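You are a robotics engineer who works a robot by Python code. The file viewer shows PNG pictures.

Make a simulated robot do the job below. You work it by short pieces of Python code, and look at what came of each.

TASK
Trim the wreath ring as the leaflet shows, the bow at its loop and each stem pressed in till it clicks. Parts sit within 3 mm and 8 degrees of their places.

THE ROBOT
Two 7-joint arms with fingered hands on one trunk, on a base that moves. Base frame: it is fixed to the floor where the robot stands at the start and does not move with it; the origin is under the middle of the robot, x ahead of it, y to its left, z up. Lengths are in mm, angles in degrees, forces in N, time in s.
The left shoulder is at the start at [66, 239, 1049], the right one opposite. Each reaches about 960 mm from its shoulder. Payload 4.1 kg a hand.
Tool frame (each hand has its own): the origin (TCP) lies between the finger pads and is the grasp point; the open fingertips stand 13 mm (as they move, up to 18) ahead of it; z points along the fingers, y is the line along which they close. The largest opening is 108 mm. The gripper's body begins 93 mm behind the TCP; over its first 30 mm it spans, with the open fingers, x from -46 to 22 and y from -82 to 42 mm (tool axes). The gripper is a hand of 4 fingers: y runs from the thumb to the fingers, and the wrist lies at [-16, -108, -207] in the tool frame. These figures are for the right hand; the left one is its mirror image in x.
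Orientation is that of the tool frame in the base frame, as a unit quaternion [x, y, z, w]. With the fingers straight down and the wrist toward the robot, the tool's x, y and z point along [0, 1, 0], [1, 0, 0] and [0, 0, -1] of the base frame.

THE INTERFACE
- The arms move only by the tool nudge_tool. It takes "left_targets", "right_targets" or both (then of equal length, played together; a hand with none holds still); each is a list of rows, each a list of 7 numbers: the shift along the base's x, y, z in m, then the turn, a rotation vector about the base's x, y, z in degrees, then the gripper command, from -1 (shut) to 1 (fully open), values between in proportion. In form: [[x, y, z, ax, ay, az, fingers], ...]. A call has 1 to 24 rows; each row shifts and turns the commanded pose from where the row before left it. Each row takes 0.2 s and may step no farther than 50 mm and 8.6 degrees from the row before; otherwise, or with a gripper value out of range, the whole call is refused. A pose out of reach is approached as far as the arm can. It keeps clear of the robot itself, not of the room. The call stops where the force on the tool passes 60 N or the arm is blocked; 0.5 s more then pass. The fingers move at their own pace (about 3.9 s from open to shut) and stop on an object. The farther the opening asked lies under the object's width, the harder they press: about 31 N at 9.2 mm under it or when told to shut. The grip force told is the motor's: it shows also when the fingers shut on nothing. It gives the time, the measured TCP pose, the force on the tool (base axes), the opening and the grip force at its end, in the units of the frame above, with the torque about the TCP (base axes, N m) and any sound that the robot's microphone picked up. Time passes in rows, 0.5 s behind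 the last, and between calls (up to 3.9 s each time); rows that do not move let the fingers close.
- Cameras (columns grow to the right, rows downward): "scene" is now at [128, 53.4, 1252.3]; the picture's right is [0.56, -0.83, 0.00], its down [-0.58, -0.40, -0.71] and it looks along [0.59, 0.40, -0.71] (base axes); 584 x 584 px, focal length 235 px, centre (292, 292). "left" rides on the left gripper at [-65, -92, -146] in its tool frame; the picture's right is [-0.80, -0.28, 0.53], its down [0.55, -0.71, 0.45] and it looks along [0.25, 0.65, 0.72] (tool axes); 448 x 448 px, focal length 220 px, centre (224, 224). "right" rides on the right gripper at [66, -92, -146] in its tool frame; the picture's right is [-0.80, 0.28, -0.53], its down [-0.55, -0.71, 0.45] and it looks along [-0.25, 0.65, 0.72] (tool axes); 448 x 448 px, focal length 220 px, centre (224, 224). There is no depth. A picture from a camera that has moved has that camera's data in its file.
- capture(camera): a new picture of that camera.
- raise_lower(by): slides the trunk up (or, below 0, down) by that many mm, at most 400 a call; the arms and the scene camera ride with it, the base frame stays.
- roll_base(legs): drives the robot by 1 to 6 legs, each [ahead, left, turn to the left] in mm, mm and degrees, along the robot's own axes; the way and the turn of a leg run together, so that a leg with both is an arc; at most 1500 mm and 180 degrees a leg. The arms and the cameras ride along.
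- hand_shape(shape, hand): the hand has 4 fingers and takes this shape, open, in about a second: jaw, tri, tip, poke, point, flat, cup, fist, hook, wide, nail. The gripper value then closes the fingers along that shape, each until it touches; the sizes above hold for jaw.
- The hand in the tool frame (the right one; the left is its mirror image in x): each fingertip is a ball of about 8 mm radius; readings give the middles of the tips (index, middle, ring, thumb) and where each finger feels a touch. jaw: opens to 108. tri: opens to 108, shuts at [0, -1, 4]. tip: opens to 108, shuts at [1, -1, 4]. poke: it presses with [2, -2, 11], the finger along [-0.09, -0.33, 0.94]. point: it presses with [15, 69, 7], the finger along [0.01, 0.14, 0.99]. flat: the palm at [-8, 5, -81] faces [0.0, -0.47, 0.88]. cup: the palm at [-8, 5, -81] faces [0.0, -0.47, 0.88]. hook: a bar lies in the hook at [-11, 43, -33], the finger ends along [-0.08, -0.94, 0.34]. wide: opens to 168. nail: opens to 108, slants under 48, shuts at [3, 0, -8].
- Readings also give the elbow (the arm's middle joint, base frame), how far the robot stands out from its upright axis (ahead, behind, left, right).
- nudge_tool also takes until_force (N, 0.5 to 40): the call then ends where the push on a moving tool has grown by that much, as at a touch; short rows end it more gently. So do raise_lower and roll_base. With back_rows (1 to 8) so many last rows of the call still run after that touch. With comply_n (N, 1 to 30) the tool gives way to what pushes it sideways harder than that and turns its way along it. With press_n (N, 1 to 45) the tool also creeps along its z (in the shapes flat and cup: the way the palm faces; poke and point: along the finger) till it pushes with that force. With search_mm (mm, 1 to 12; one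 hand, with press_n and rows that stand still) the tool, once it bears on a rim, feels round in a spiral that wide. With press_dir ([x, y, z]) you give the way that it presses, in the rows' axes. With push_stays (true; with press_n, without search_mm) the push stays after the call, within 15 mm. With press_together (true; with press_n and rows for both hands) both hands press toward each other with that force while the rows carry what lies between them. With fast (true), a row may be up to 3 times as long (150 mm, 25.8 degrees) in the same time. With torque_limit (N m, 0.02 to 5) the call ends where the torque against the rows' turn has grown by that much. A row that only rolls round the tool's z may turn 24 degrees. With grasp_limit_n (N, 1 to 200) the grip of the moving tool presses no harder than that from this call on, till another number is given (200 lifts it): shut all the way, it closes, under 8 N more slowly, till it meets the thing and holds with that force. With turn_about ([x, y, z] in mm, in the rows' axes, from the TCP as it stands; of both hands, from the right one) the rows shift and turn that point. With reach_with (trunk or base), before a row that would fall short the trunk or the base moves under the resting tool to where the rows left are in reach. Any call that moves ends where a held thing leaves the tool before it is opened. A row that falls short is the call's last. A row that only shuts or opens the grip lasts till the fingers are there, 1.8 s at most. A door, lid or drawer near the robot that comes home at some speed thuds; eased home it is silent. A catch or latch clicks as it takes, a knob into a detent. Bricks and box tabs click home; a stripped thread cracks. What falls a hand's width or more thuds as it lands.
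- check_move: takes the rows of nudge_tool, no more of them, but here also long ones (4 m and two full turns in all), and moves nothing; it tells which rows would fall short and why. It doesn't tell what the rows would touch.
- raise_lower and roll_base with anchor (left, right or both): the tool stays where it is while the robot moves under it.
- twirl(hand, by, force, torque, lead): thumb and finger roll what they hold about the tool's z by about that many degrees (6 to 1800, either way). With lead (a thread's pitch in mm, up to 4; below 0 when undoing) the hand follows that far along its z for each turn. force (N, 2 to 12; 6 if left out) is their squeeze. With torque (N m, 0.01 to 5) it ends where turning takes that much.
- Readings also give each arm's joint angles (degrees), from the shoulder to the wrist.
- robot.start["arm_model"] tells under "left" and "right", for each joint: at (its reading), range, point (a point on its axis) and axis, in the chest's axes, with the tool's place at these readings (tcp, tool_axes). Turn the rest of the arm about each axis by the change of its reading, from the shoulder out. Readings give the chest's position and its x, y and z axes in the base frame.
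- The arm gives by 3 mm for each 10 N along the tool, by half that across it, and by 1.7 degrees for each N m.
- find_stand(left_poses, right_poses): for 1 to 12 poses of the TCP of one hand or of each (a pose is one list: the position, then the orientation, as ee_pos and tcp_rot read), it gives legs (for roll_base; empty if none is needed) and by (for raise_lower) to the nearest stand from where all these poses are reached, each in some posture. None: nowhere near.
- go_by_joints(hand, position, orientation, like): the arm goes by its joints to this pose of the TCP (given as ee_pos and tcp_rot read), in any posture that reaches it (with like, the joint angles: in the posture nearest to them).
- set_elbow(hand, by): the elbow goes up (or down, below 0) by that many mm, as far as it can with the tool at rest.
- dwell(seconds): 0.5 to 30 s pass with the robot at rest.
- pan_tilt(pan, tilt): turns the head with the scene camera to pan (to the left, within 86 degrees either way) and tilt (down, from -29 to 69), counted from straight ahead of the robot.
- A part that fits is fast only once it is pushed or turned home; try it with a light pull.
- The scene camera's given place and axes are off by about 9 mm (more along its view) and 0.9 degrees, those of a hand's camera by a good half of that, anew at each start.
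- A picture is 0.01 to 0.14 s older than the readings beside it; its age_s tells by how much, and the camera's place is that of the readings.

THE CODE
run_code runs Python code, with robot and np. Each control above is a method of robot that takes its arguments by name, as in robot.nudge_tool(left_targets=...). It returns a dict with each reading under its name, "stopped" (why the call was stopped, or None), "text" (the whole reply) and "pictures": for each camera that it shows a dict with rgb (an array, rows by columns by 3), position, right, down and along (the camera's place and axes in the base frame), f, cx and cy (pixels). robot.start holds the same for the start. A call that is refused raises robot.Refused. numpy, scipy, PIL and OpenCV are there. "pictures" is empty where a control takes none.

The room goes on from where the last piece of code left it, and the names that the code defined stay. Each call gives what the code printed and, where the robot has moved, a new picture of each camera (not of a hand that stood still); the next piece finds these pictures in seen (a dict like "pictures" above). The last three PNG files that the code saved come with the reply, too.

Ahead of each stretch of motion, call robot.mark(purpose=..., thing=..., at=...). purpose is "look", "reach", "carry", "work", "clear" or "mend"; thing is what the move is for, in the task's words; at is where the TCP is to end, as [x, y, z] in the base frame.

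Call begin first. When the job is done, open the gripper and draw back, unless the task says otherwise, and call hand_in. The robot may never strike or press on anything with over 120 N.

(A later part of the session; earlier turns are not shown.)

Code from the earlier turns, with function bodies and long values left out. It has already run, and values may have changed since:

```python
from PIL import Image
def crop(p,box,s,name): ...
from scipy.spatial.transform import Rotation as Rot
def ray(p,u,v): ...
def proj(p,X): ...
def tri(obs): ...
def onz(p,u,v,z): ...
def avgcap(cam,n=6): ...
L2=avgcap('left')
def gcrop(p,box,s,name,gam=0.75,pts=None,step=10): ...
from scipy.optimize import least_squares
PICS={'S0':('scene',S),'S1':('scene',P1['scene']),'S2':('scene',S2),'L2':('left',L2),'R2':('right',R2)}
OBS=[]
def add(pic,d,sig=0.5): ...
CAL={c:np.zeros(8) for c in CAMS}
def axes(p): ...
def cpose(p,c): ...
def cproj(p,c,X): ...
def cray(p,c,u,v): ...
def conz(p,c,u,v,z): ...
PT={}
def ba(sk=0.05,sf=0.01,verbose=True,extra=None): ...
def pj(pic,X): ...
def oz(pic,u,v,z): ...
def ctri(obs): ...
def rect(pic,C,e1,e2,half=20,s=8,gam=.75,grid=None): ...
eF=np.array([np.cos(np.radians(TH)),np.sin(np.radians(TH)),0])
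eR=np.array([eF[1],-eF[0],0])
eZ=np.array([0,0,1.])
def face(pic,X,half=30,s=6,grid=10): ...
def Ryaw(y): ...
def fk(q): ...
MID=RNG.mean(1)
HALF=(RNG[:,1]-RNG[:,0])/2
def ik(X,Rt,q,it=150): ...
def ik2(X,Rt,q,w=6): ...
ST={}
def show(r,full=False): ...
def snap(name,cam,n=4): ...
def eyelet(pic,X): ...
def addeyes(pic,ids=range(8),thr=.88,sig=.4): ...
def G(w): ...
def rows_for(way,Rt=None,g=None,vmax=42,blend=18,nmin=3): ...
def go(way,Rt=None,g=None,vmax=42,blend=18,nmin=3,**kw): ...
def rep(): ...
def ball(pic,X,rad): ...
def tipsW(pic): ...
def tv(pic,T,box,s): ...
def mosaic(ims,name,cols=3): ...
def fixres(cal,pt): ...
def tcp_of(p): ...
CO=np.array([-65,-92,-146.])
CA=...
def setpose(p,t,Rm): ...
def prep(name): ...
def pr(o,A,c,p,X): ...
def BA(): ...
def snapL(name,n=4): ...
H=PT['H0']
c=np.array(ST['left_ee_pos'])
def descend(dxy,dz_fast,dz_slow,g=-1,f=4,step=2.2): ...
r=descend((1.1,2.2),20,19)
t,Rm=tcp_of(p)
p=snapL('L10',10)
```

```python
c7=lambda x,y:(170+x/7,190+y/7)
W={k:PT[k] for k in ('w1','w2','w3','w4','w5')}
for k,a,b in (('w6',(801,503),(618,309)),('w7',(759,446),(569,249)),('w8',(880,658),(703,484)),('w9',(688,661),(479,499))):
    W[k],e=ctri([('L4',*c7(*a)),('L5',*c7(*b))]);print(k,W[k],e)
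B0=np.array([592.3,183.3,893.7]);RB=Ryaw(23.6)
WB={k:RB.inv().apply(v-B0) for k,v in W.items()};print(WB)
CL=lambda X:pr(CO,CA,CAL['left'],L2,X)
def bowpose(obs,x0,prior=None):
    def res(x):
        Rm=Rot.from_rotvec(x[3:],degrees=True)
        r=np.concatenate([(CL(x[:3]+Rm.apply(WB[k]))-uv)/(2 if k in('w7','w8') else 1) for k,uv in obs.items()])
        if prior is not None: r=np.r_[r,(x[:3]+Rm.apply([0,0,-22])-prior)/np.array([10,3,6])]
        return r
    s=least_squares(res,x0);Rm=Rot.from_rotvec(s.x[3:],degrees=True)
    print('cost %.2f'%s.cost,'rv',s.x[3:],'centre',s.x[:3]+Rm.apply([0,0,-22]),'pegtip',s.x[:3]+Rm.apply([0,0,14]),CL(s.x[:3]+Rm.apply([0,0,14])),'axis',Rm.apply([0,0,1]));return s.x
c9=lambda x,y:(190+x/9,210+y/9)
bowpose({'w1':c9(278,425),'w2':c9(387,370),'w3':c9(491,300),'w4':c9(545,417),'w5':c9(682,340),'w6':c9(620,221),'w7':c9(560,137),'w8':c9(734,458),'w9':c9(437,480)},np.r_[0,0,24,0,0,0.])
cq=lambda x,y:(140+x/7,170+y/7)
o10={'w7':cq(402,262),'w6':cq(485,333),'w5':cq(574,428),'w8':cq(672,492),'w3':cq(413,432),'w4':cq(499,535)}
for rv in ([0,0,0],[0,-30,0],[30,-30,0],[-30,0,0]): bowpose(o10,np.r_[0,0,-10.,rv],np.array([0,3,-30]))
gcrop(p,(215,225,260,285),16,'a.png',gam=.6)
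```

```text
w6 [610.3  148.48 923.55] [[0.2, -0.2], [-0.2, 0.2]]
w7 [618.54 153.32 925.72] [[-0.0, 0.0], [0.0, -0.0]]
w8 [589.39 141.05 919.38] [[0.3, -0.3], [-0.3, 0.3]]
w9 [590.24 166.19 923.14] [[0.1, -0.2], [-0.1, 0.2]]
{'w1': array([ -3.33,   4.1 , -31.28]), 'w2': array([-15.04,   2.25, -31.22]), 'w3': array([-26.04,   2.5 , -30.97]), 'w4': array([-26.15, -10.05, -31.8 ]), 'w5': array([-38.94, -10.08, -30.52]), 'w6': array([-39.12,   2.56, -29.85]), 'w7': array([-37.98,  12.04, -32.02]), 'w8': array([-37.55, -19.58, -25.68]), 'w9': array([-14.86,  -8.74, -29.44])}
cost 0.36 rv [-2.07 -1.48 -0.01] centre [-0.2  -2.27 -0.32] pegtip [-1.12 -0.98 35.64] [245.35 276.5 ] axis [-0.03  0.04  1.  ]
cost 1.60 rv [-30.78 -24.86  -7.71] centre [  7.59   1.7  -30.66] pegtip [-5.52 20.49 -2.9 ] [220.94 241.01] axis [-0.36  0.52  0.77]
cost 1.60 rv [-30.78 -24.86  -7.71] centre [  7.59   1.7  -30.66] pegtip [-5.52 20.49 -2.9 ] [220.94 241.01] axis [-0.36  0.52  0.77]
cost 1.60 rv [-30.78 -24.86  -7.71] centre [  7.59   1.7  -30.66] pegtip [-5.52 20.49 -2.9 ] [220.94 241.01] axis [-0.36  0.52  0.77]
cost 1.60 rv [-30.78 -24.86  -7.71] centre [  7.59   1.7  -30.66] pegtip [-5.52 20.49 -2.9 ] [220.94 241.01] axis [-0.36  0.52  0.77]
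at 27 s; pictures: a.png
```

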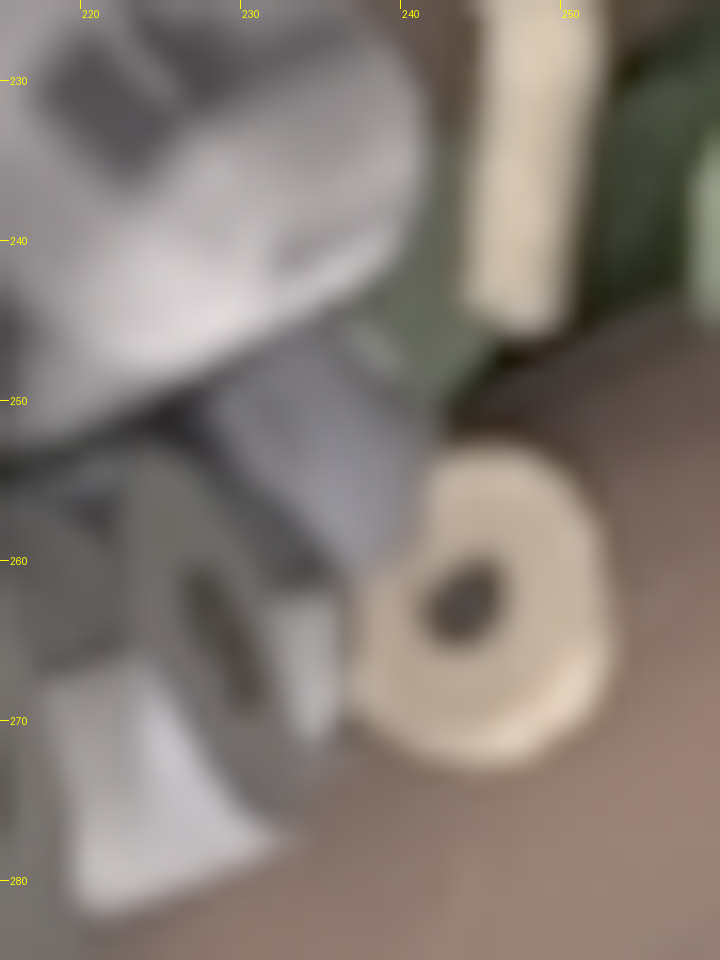

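```python
print('cloth corner',ctri([('L2',241.5,243.5),('L9',216,216.5),('S3',247.5,430)]), ctri([('L2',241.5,243.5),('L9',216,216.5)]))
print('board edge bottom', [ (z,pj('S2',np.r_[PT['bFR'][:2],z]),pj('S2',np.r_[PT['bFL'][:2],z])) for z in (867,861,858)])
ch=np.array(ST['chest position'])
def Rtool(yaw,roll=0,pitch=0): return Ryaw(yaw)*Rot.from_euler('YX',[roll,pitch],degrees=True)
def tryik(n,X,Rt,q=None):
    q,e,ps=ik2(X-ch,Rt.as_matrix(),np.array(ST['left_joint angles']) if q is None else q)
    print(n,np.round(q).astype(int).tolist(),'err %.1f m %.0f'%(e,np.min(HALF-abs(q-MID))),'wrist',np.round(ps[5]+ch),'elbow',np.round(ps[3]+ch));return q
D=600*eF-520*eR+877*eZ;print(D)
for y in (25,-30,-66): tryik('release %d'%y,D,Ryaw(y))
for y in (24,60,115): tryik('regrasp %d'%y,D,Rtool(y,-35))
for y in (-71,109): tryik('insert %d'%y,np.array([478,483,930]),Rtool(y,32))
gcrop(PICS['S3'][1],(0,360,300,584),4,'a.png',pts=[pj('S3',D-16*eZ+60*(np.cos(a)*eF+np.sin(a)*eR)) for a in np.linspace(0,6.28,30)])
gcrop(PICS['S2'][1],(0,280,300,504),4,'b.png',pts=[pj('S2',D-16*eZ+60*(np.cos(a)*eF+np.sin(a)*eR)) for a in np.linspace(0,6.28,30)])
```

```text
cloth corner (array([607.21, 554.44, 834.05]), [[10.4, -3.3], [20.2, -2.0], [-12.0, -10.0]]) (array([587.74, 569.64, 871.17]), [[0.3, 0.5], [-0.1, -0.7]])
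board edge bottom [(867, array([403.41, 510.13]), array([ 36.05, 464.22])), (861, array([402.6 , 512.43]), array([ 37.62, 466.48])), (858, array([402.2 , 513.57]), array([ 38.4 , 467.61]))]
[341.64 716.72 877.  ]
release 25 [-19, 36, 24, 90, 40, -50, 0] err 0.0 m 47 wrist [ 237.  686. 1084.] elbow [ -25.  470. 1127.]
release -30 [-14, 59, 9, 67, 101, -59, -74] err 0.0 m 52 wrist [ 256.  785. 1084.] elbow [  30.  569. 1227.]
release -66 [23, 70, -104, 30, 14, 74, 30] err 0.3 m 28 wrist [ 312.  822. 1084.] elbow [ 170.  584. 1280.]
regrasp 24 [-13, 46, 29, 61, 97, -59, -28] err 0.0 m 53 wrist [ 189.  793. 1037.] elbow [  18.  526. 1169.]
regrasp 60 [-20, 28, 34, 87, 51, -39, 27] err 0.0 m 46 wrist [ 173.  689. 1037.] elbow [ -40.  429. 1103.]
regrasp 115 [-15, 19, 21, 88, -23, -57, 120] err 0.0 m 42 wrist [ 268.  563. 1037.] elbow [  -6.  371. 1067.]
insert -71 [-8, 69, -29, 88, -50, 23, 52] err 0.0 m 56 wrist [ 352.  554. 1114.] elbow [  59.  592. 1269.]
insert 109 [60, -7, 103, 57, -112, -79, 66] err 0.1 m 16 wrist [ 604.  412. 1114.] elbow [ 400.  169. 1214.]
at 27 s; pictures: a.png, b.png
```

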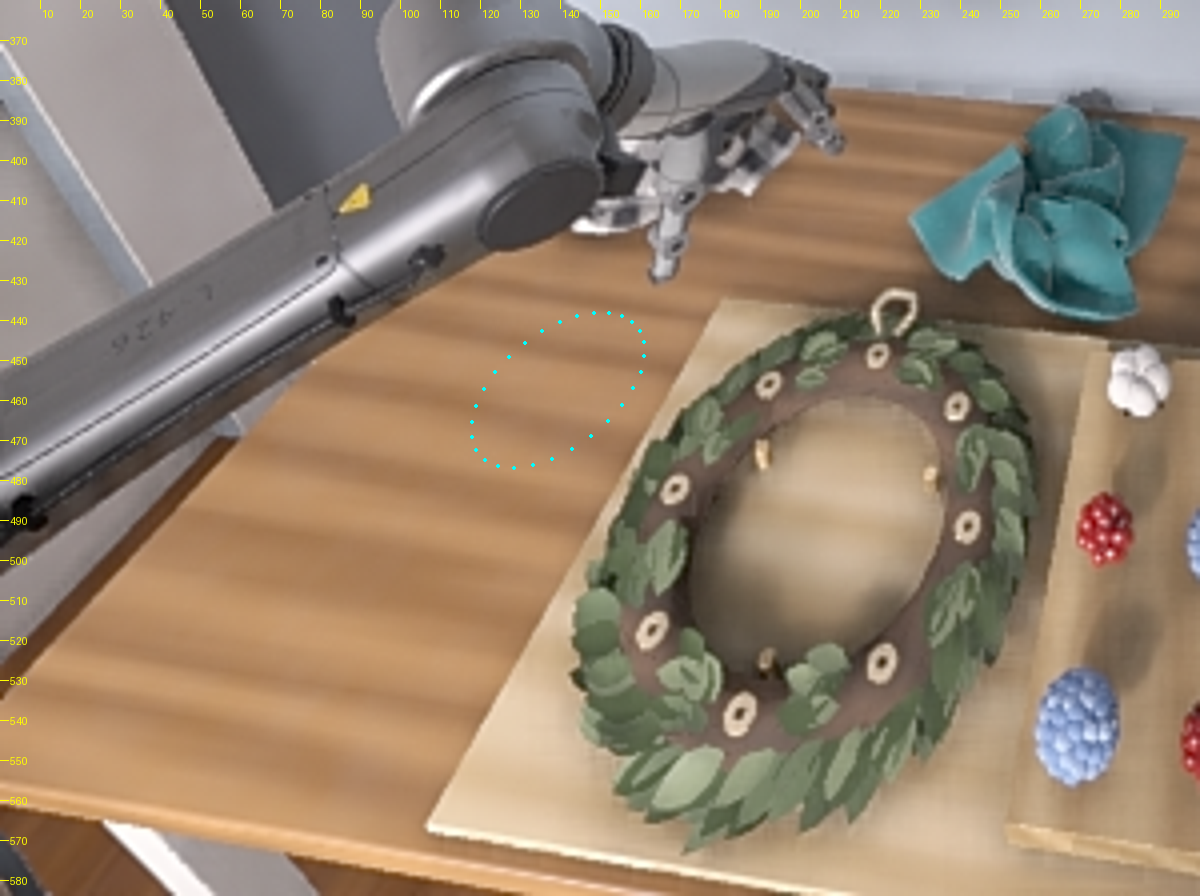

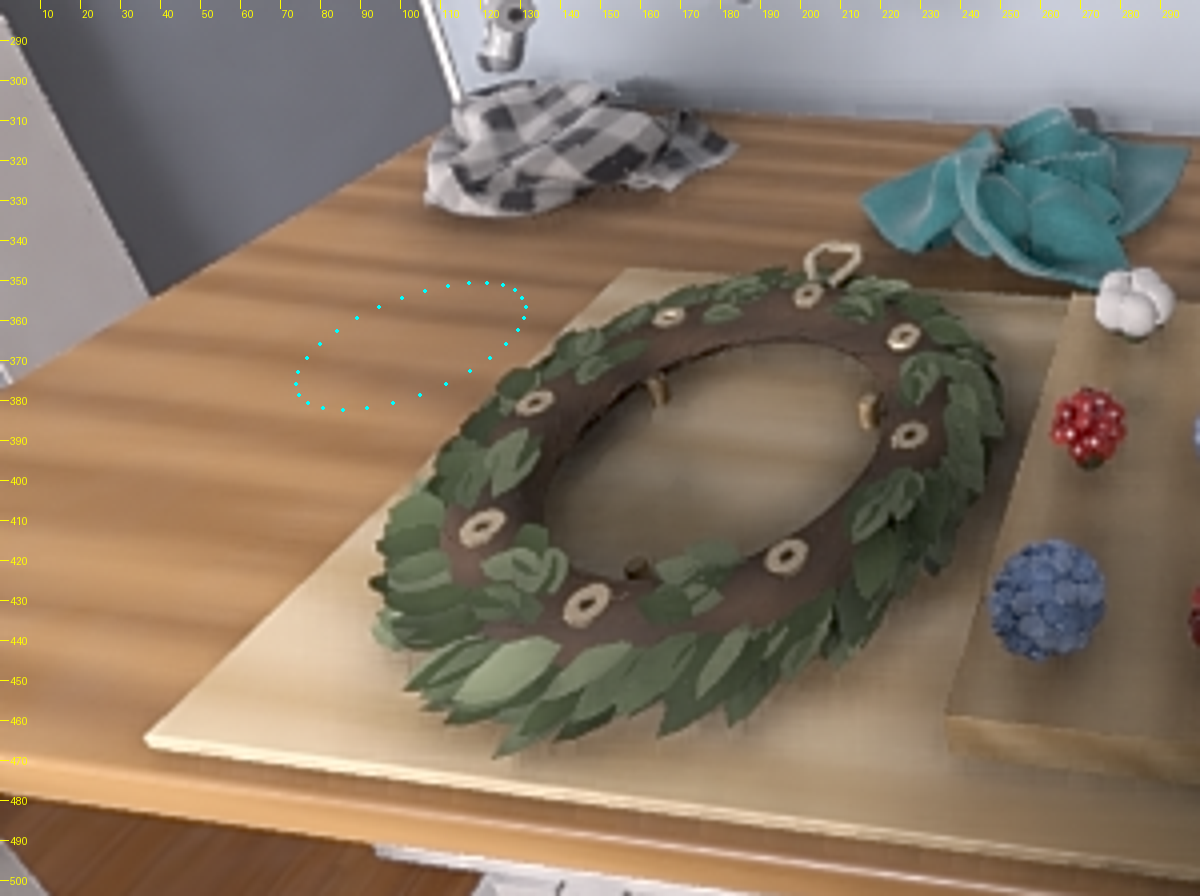

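```python
D=600*eF-515*eR+880*eZ
robot.mark(purpose='mend',thing='bow',at=D.tolist())
c=np.array(ST['left_ee_pos'])
r=go([c+[-5,10,35],D+[20,-35,65],D],Ryaw(-20),-1,vmax=35)
p=snapL('L11');t,Rm=tcp_of(p);print(t)
gcrop(p,(140,170,280,310),6,'a.png',gam=.5)
```

```text
t 30.6 stop None |  | ['left_touch: [[-14.7, 17.5, -43.0], [7.4, 15.1, -15.1], [29.0, 4.4, -38.0], [-1.2, -11.1, -33.3]]', "left joints allow a turn about the tool's z of: [80.0, -10.0]"]
  pos [342.2 712.4 878.6] ypr [-19.95  -0.06  -0.32] F [0.0, -0.3, -0.6] M [-0.05, 0.01, 0.01] w 1.7 gf 20.2
  tips [[-10.7, 5.8, 4.2], [10.3, 0.9, -0.1], [26.4, -5.1, -70.6], [-2.0, -2.0, 0.4]] q [-19.1, 66.9, -2.1, 75.2, 110.0, -41.0, -63.1] chest [3.5, 2.7, 1418.9]
[343.   711.7  879.26]
at 31 s; pictures: scene, left, a.png
```

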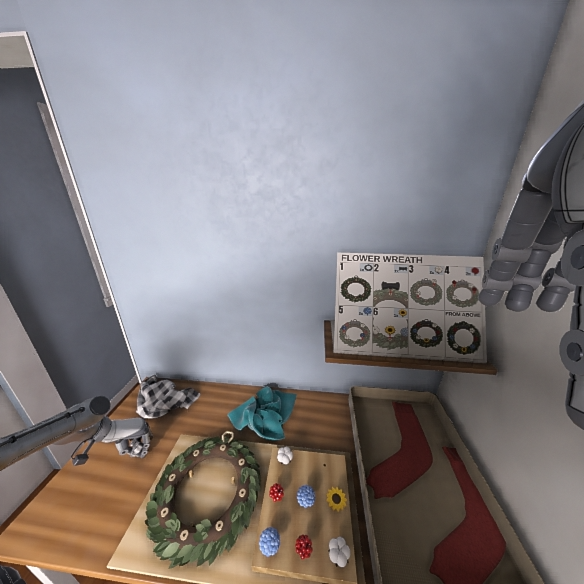

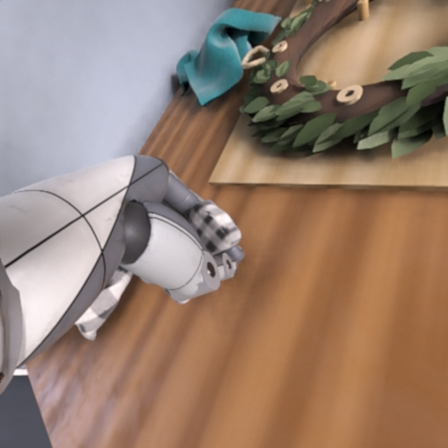

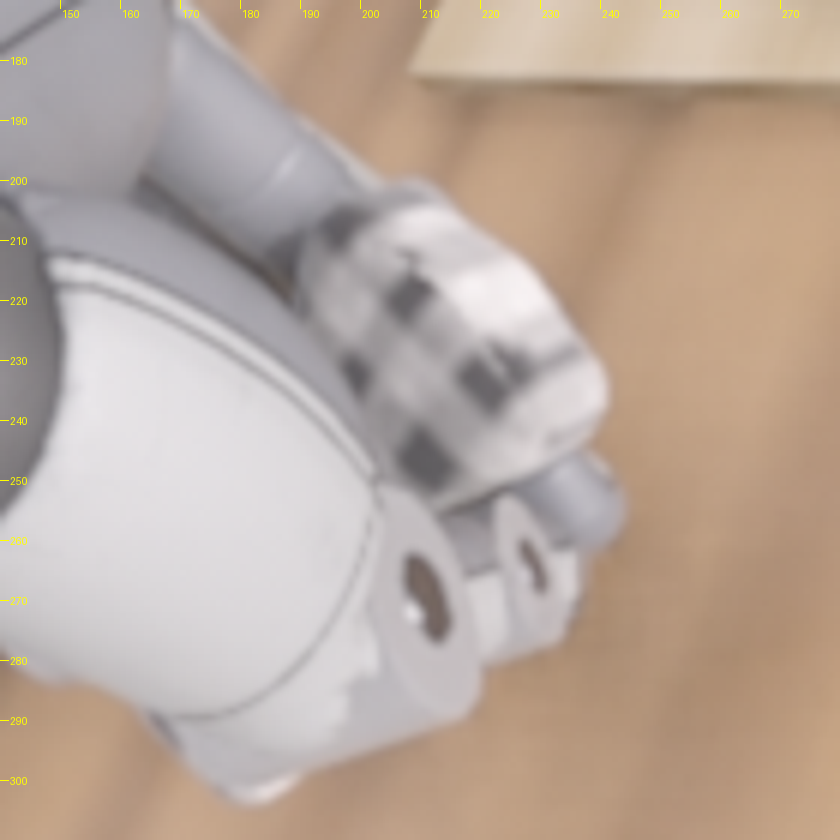

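```python
r=robot.nudge_tool(left_targets=[[0,0,-.0015,0,0,0,G(14)],[0,0,-.0015,0,0,0,G(14)],[0,0,0,0,0,0,G(14)]]);show(r)
p=snapL('L12');t,Rm=tcp_of(p);print(t);snap('S12','scene',8)
mosaic([gcrop(p,(150,170,300,320),5,None,gam=.7),gcrop(PICS['S12'][1],(95,400,170,475),10,None,gam=.7)],'a.png',2)
```

```text
t 31.7 stop None |  | ['left_touch: [[-4.4, 25.9, -8.7], -, -, -]', "left joints allow a turn about the tool's z of: [70.0, -10.0]"]
  pos [343.7 712.  874.8] ypr [-19.95  -0.06  -0.32] F [0.0, 0.8, 0.4] M [0.03, 0.01, 0.01] w 17.0 gf 0.0
  tips [[-10.4, 15.9, 3.3], [9.8, 13.2, 2.6], [27.4, -7.6, -68.0], [0.4, -12.5, 2.4]] q [-18.6, 66.5, -2.4, 74.7, 109.7, -41.0, -63.2] chest [3.7, 2.5, 1418.9]
[342.76 712.26 874.9 ]
at 32 s; pictures: scene, left, a.png
```

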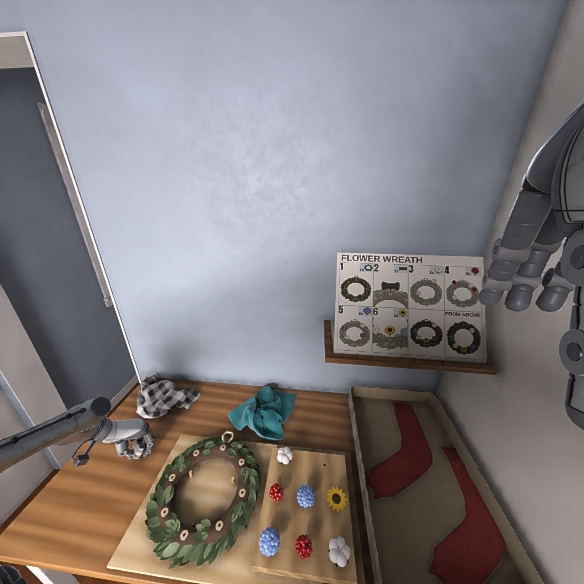

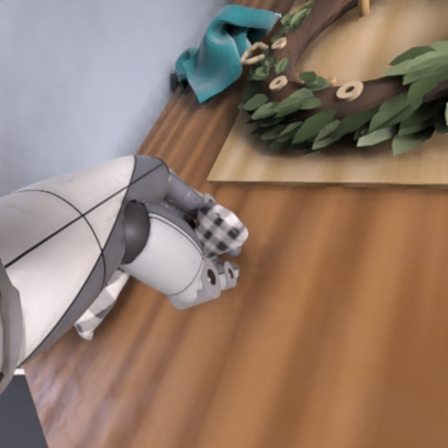

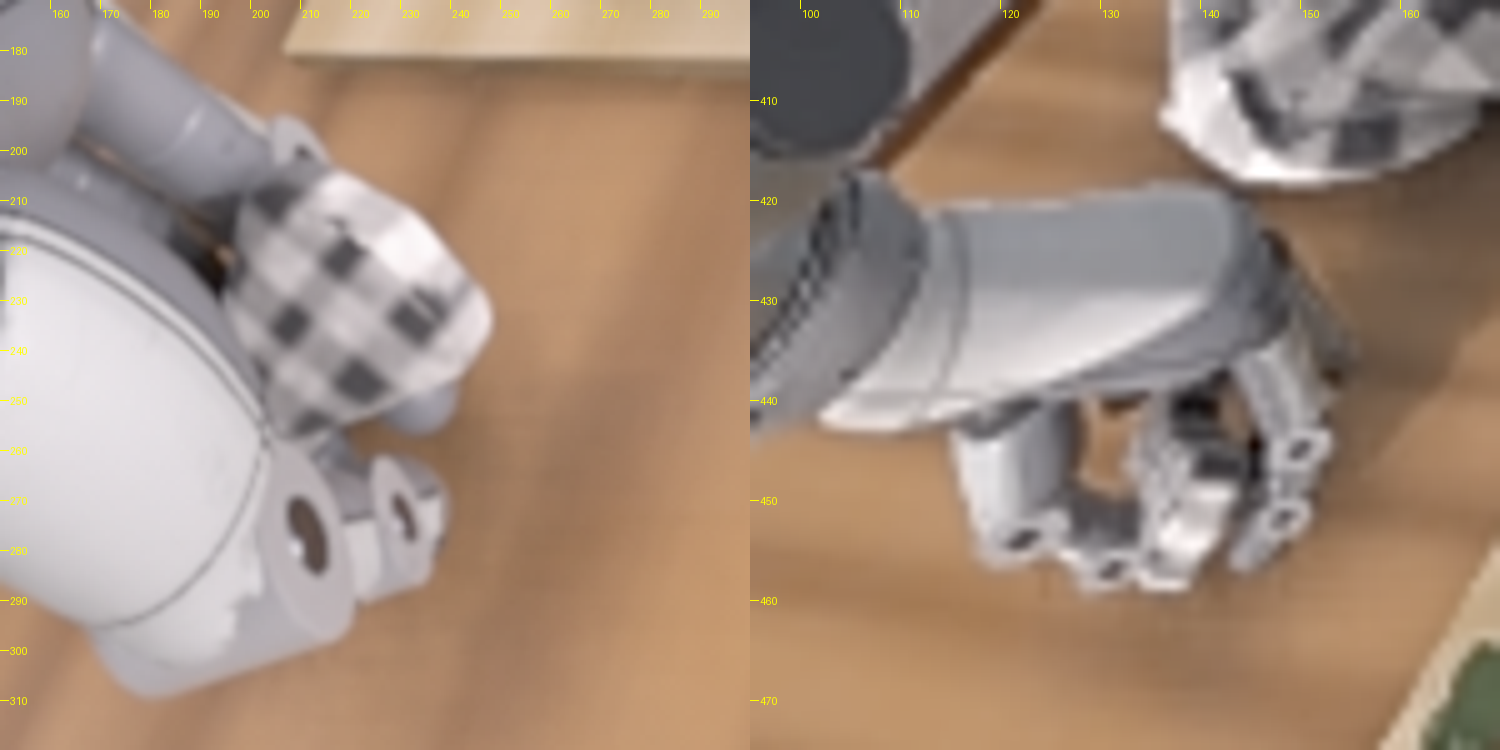

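```python
c5=lambda x,y:(150+x/5,170+y/5)
bowpose({'w7':c5(276,199),'w6':c5(343,259),'w5':c5(416,320),'w8':c5(458,358),'w3':c5(290,326),'w4':c5(360,382),'w9':c5(311,424)},np.r_[0,10,-5.,-30,-20,0])
yv=Rm.apply([0,1,0])
rows=[[*map(float,-yv*.003+[0,0,.0003]),0,0,0,G(w)] for w in (22,28,34,40,46)]
r=robot.nudge_tool(left_targets=rows);show(r)
p=snapL('L13');t,Rm=tcp_of(p);print(t);snap('S13','scene',8)
mosaic([gcrop(p,(150,170,300,320),5,None,gam=.7),gcrop(PICS['S13'][1],(95,400,170,475),10,None,gam=.7)],'a.png',2)
```

```text
cost 3.96 rv [-45.06 -16.1  -10.52] centre [  9.79   5.08 -24.1 ] pegtip [ 3.31 30.94  0.09] [211.97 238.82] axis [-0.18  0.72  0.67]
t 33.2 stop None |  | ['left_touch: [[-4.0, 44.7, -9.8], [2.0, 47.2, -8.8], -, -]', "left joints allow a turn about the tool's z of: [70.0, -20.0]"]
  pos [331.  717.8 876.6] ypr [-19.95  -0.12  -0.23] F [0.1, 0.8, 0.2] M [-0.01, 0.02, -0.01] w 48.7 gf 0.0
  tips [[-8.9, 33.3, 4.1], [8.4, 34.6, 4.4], [27.1, -6.8, -60.2], [3.0, -31.4, 3.6]] q [-20.3, 66.3, -0.6, 74.4, 110.7, -41.9, -65.0] chest [3.5, 2.5, 1418.9]
[330.48 718.27 876.84]
at 33 s; pictures: scene, left, a.png
```

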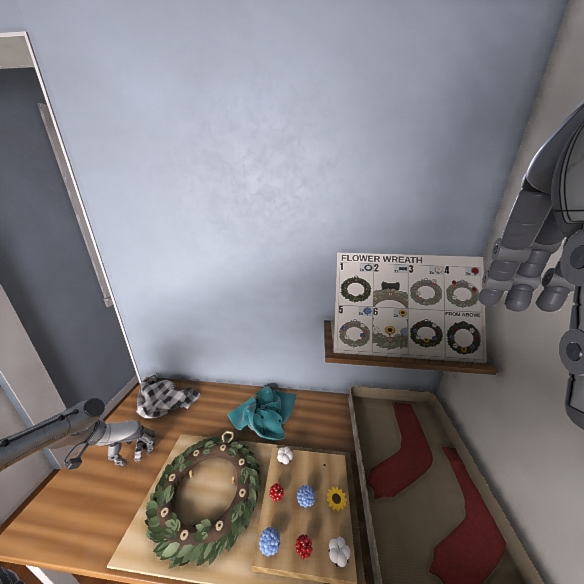

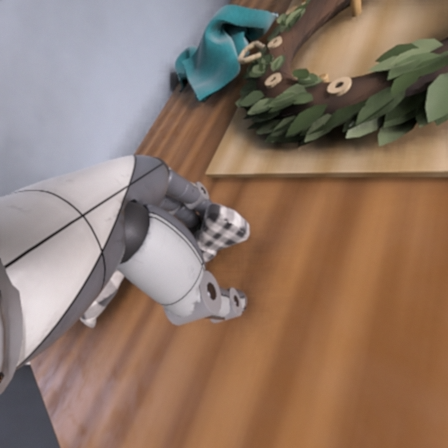

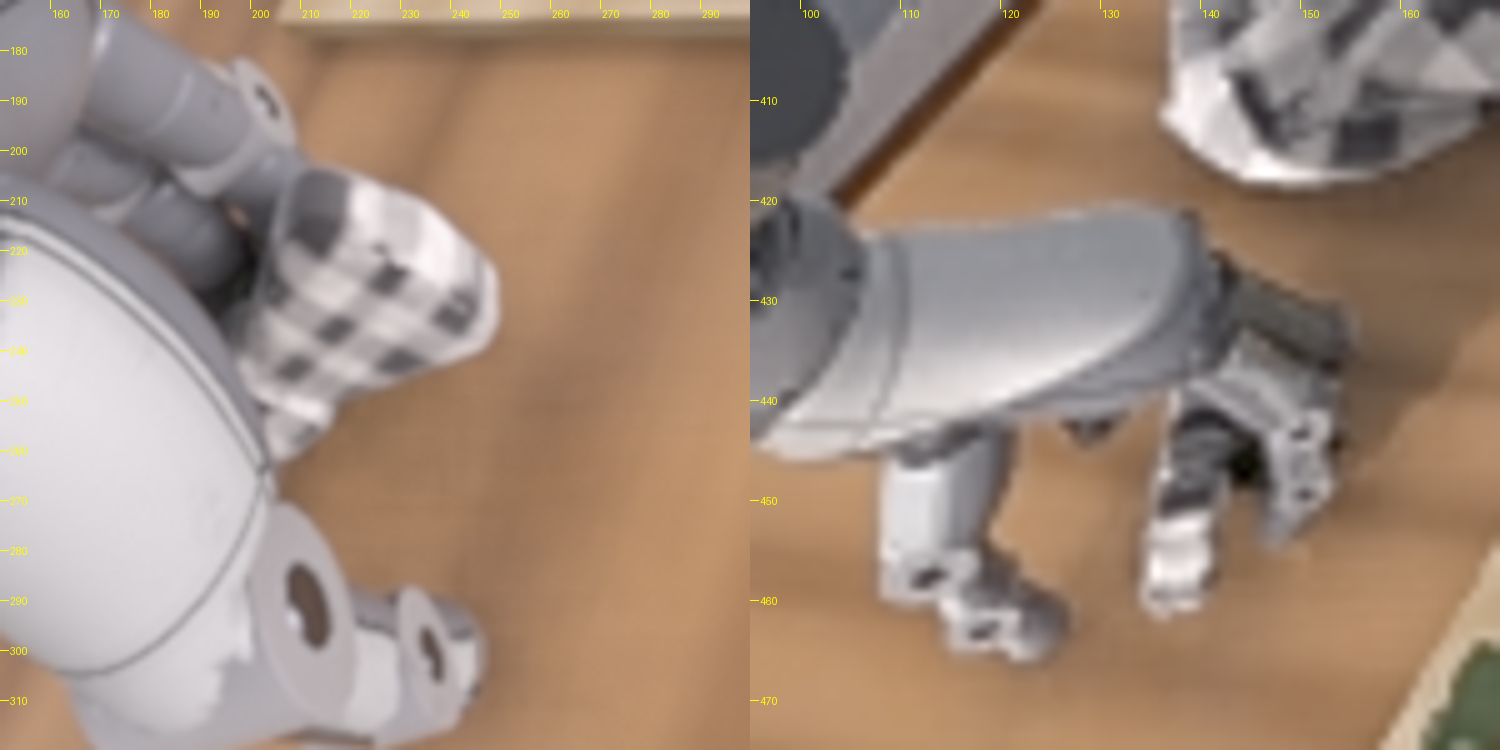

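```python
bowpose({'w6':c5(388,274),'w5':c5(455,317),'w3':c5(334,328),'w4':c5(395,364),'w2':c5(291,368),'w1':c5(252,408)},np.r_[0,30,-10.,-65,-10,0])
rows=[[*map(float,-yv*.003+[0,0,-.0002]),0,0,0,G(w)] for w in np.linspace(54,108,10)]
r=robot.nudge_tool(left_targets=rows);show(r)
p=snapL('L14');t,Rm=tcp_of(p);print(t);snap('S14','scene',8)
mosaic([gcrop(p,(150,150,300,300),5,None,gam=.7),gcrop(PICS['S14'][1],(95,400,170,475),10,None,gam=.7)],'a.png',2)
```

```text
cost 2.49 rv [-72.65 -19.99  -7.82] centre [  9.92  20.48 -10.55] pegtip [ 3.4  54.68 -1.4 ] [205.03 220.42] axis [-0.18  0.95  0.25]
t 35.8 stop None |  | ["left joints allow a turn about the tool's z of: [130.0, -20.0]"]
  pos [300.  725.1 876.1] ypr [-19.95  -0.06  -0.32] F [0.3, 0.1, -0.2] M [0.03, 0.01, 0.03] w 104.3 gf 0.0
  tips [[-9.7, 64.8, 2.4], [9.2, 66.0, 4.4], [27.1, -6.8, -60.2], [6.9, -61.7, 1.7]] q [-23.7, 65.5, 2.8, 73.6, 112.6, -43.6, -68.9] chest [3.3, 2.5, 1418.9]
[301.01 725.84 875.91]
at 36 s; pictures: scene, left, a.png
```

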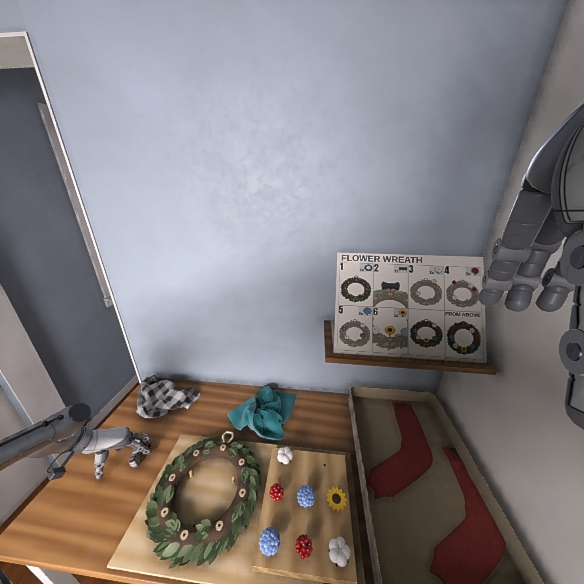

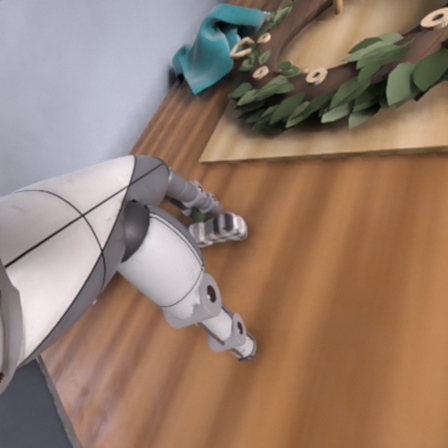

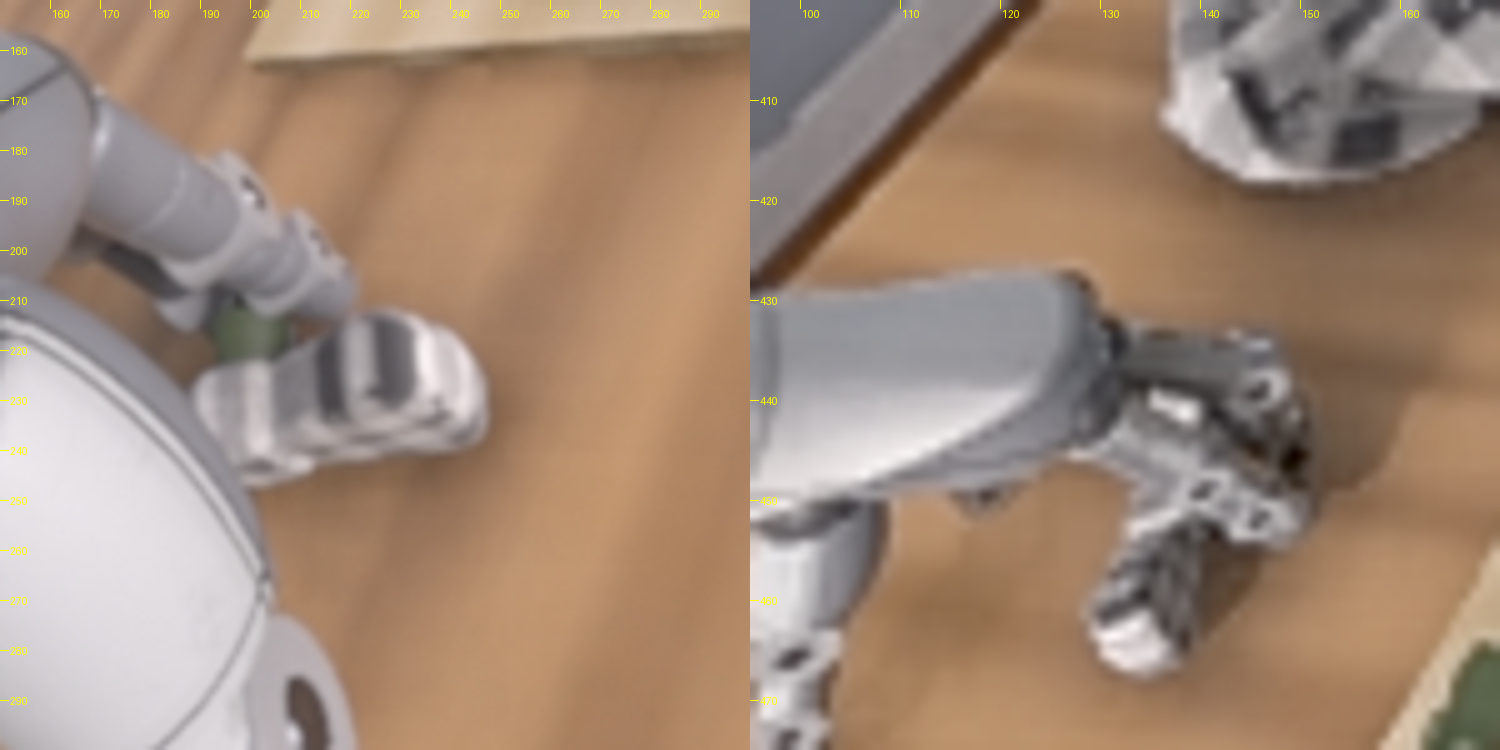

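```python
X,e=ctri([('L14',241,226.5),('S14',133.3,464.5)]);print('wing end',X,Rm.inv().apply(X-t),e)
for z in (876,880):
    X=oz('L14',199.5,234,z);print('knot',X,Rm.inv().apply(X-t))
p=snapL('L14',12);snap('S14','scene',12)
mosaic([gcrop(p,(170,180,255,255),9,None,gam=.6,pts=[pj('L14',x) for x in tipsW('L14')]),gcrop(PICS['S14'][1],(120,425,160,470),16,None,gam=.5,pts=[pj('S14',x) for x in tipsW('L14')])],'a.png',2)
```

```text
wing end [310.49 693.16 881.74] [-27.52  20.07  -5.67] [[-1.0, -0.2], [-0.1, 0.3]]
knot [348.17 723.93 876.  ] [14.27 44.99 -0.07]
knot [343.9  723.29 880.  ] [12.19 41.2  -4.07]
at 36 s; pictures: a.png
```

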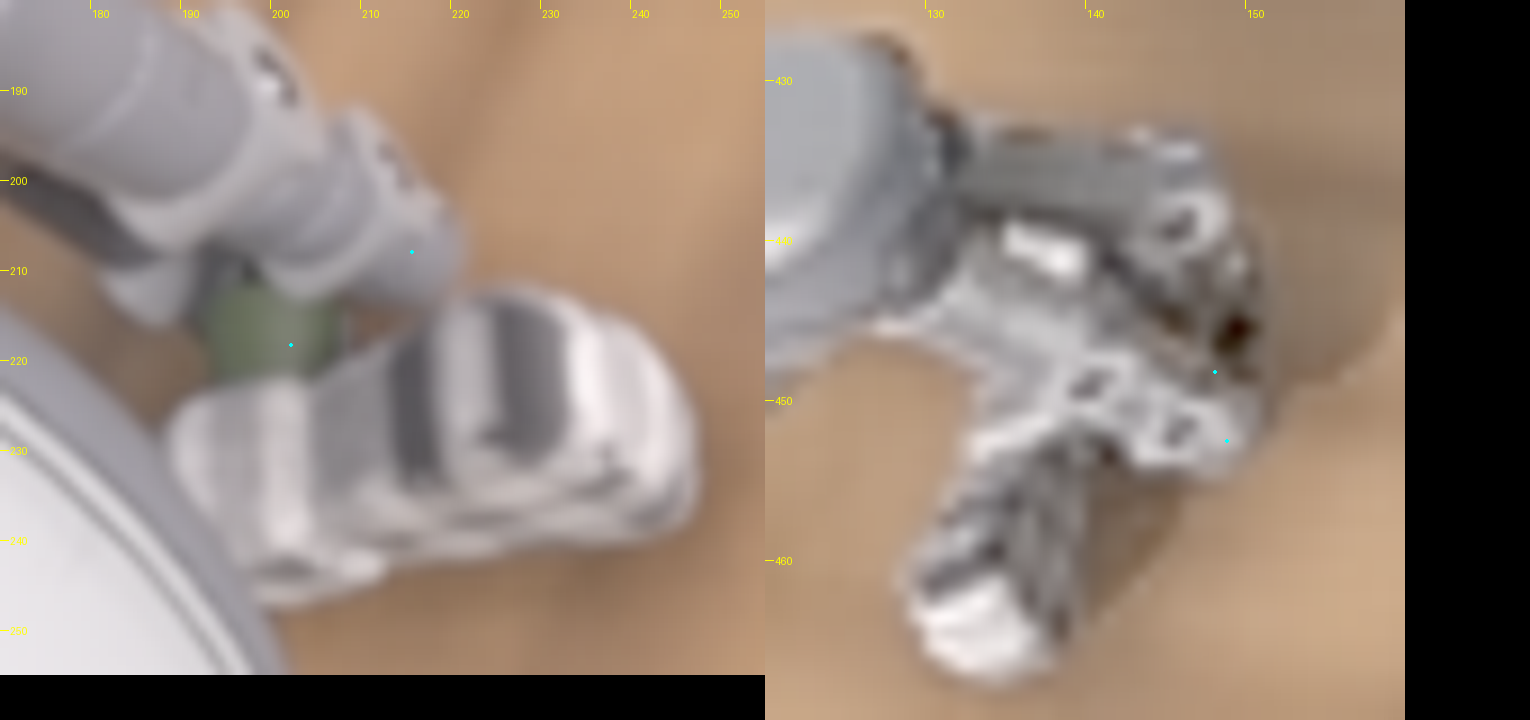

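```python
c=np.array(ST['left_ee_pos'])
r=go([c+Rm.apply([-7,21,0])],None,1,vmax=6)
p=snapL('L15',8);t,Rm=tcp_of(p);print(t);snap('S15','scene',8)
mosaic([gcrop(p,(175,190,275,290),7,None,gam=.7),gcrop(PICS['S15'][1],(115,425,165,475),14,None,gam=.6)],'a.png',2)
```

```text
t 37.3 stop None |  | ["left joints allow a turn about the tool's z of: [130.0, -20.0]"]
  pos [318.4 713.5 875. ] ypr [-19.95   0.1   -0.35] F [1.0, -0.1, -0.2] M [0.01, -0.01, 0.0] w 103.8 gf 0.1
  tips [[-8.5, 61.2, 2.8], [9.4, 62.8, 4.1], [27.1, -6.8, -60.2], [6.9, -61.7, 1.7]] q [-22.5, 66.8, -0.4, 75.9, 111.8, -40.7, -65.5] chest [3.5, 2.5, 1418.8]
[318.5  714.   875.52]
at 37 s; pictures: scene, left, a.png
```

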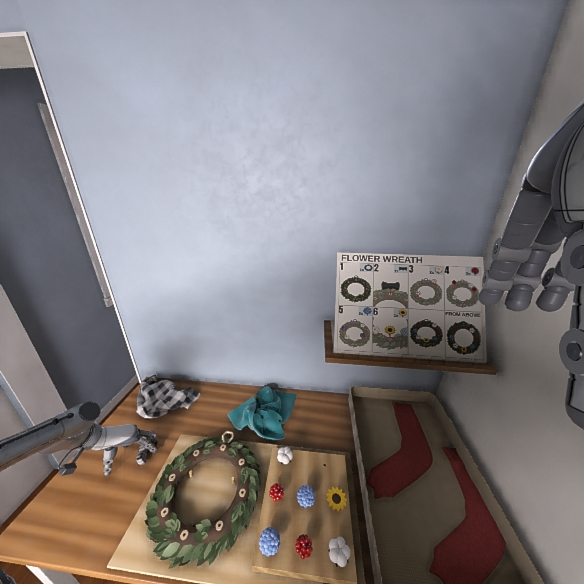

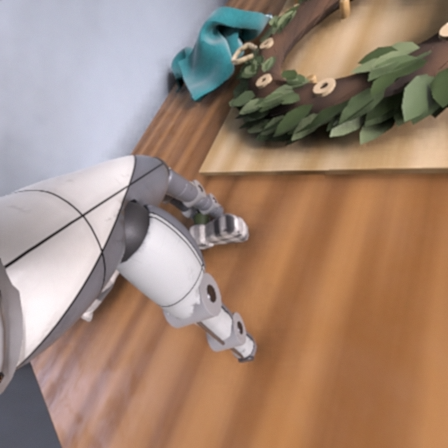

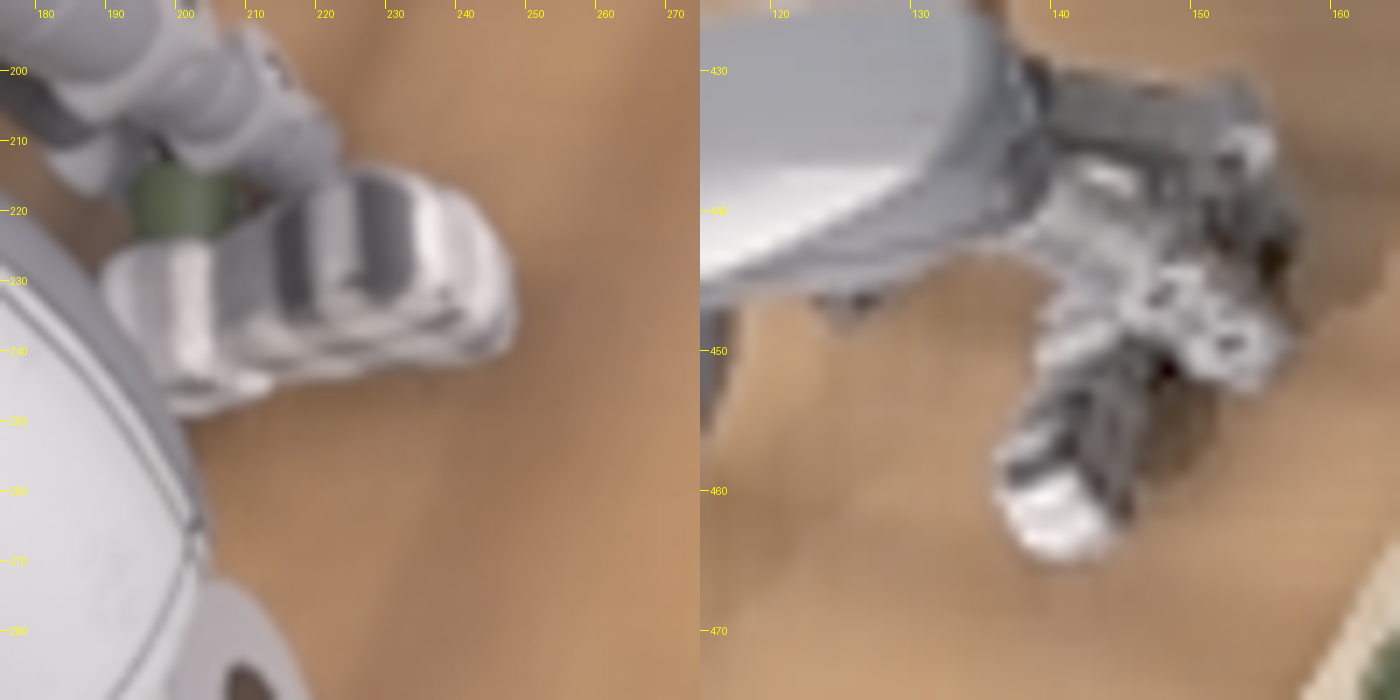

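```python
c=np.array(ST['left_ee_pos'])
r=go([c+[0,0,5]],None,1,vmax=6,nmin=2)
r=robot.hand_shape(shape='tip',hand='left');show(r)
p=snapL('L16',8);t,Rm=tcp_of(p);print(t);snap('S16','scene',8)
mosaic([gcrop(p,(150,190,330,370),4,None,gam=.7),gcrop(PICS['S16'][1],(85,415,165,495),9,None,gam=.6)],'a.png',2)
```

```text
t 38.0 stop None |  | ["left joints allow a turn about the tool's z of: [130.0, -20.0]"]
  pos [318.9 713.1 880.7] ypr [-19.95  -0.06  -0.32] F [-0.1, 0.6, -0.1] M [0.02, 0.01, -0.03] w 104.0 gf 0.1
  tips [[-8.5, 61.2, 2.8], [10.6, 62.0, 3.1], [27.1, -6.8, -60.2], [6.9, -61.7, 1.7]] q [-23.2, 67.3, -0.1, 77.0, 111.8, -40.3, -64.7] chest [3.5, 2.5, 1418.8]
t 38.9 stop None |  | []
  pos [318.7 713.3 880.6] ypr [-19.95  -0.06  -0.32] F [0.4, -0.7, -0.3] M [0.0, -0.01, -0.01] w 105.2 gf 0.0
  tips [[-0.7, 61.2, 2.6], [9.2, -3.4, -50.1], [27.1, -6.8, -60.2], [6.9, -61.7, 1.7]] q [-23.1, 67.3, -0.1, 76.9, 111.9, -40.4, -64.8] chest [3.5, 2.5, 1418.8]
[319.13 713.24 880.75]
at 39 s; pictures: scene, left, a.png
```

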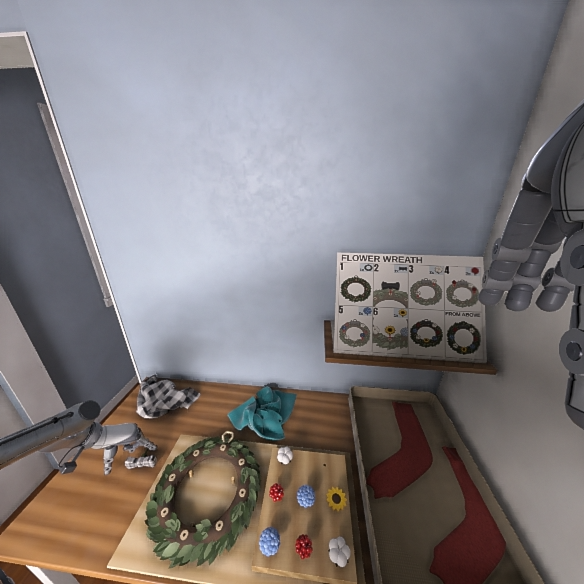

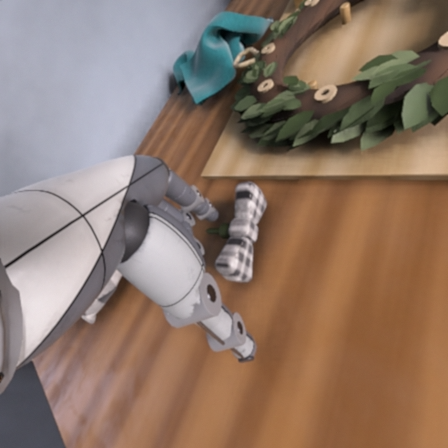

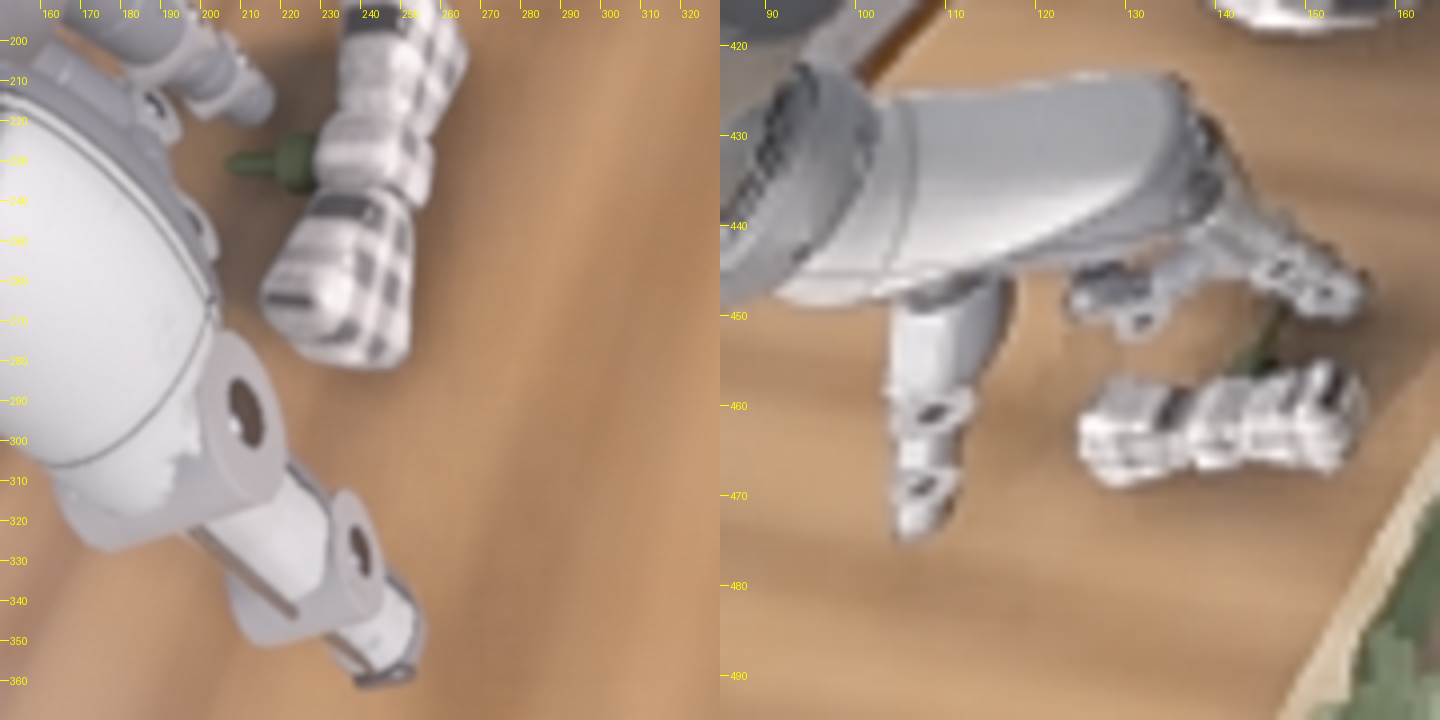

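```python
p=snapL('L16',12);snap('S16','scene',12)
print('tip',*ctri([('L16',208.3,231.2),('S16',147.3,450)]))
print('knot',*ctri([('L16',243,231),('S16',141,461.5)]))
print('tip on desk',oz('L16',208.3,231.2,863.3))
mosaic([gcrop(p,(195,175,280,290),9,None,gam=.8),gcrop(PICS['S16'][1],(120,440,162,478),16,None,gam=.8)],'a.png',2)
```

```text
tip [359.39 702.62 879.63] [[1.2, 0.1], [0.0, -0.4]]
knot [327.52 682.03 881.45] [[-0.5, -0.1], [-0.0, 0.2]]
tip on desk [377.38 705.07 863.3 ]
at 39 s; pictures: a.png
```

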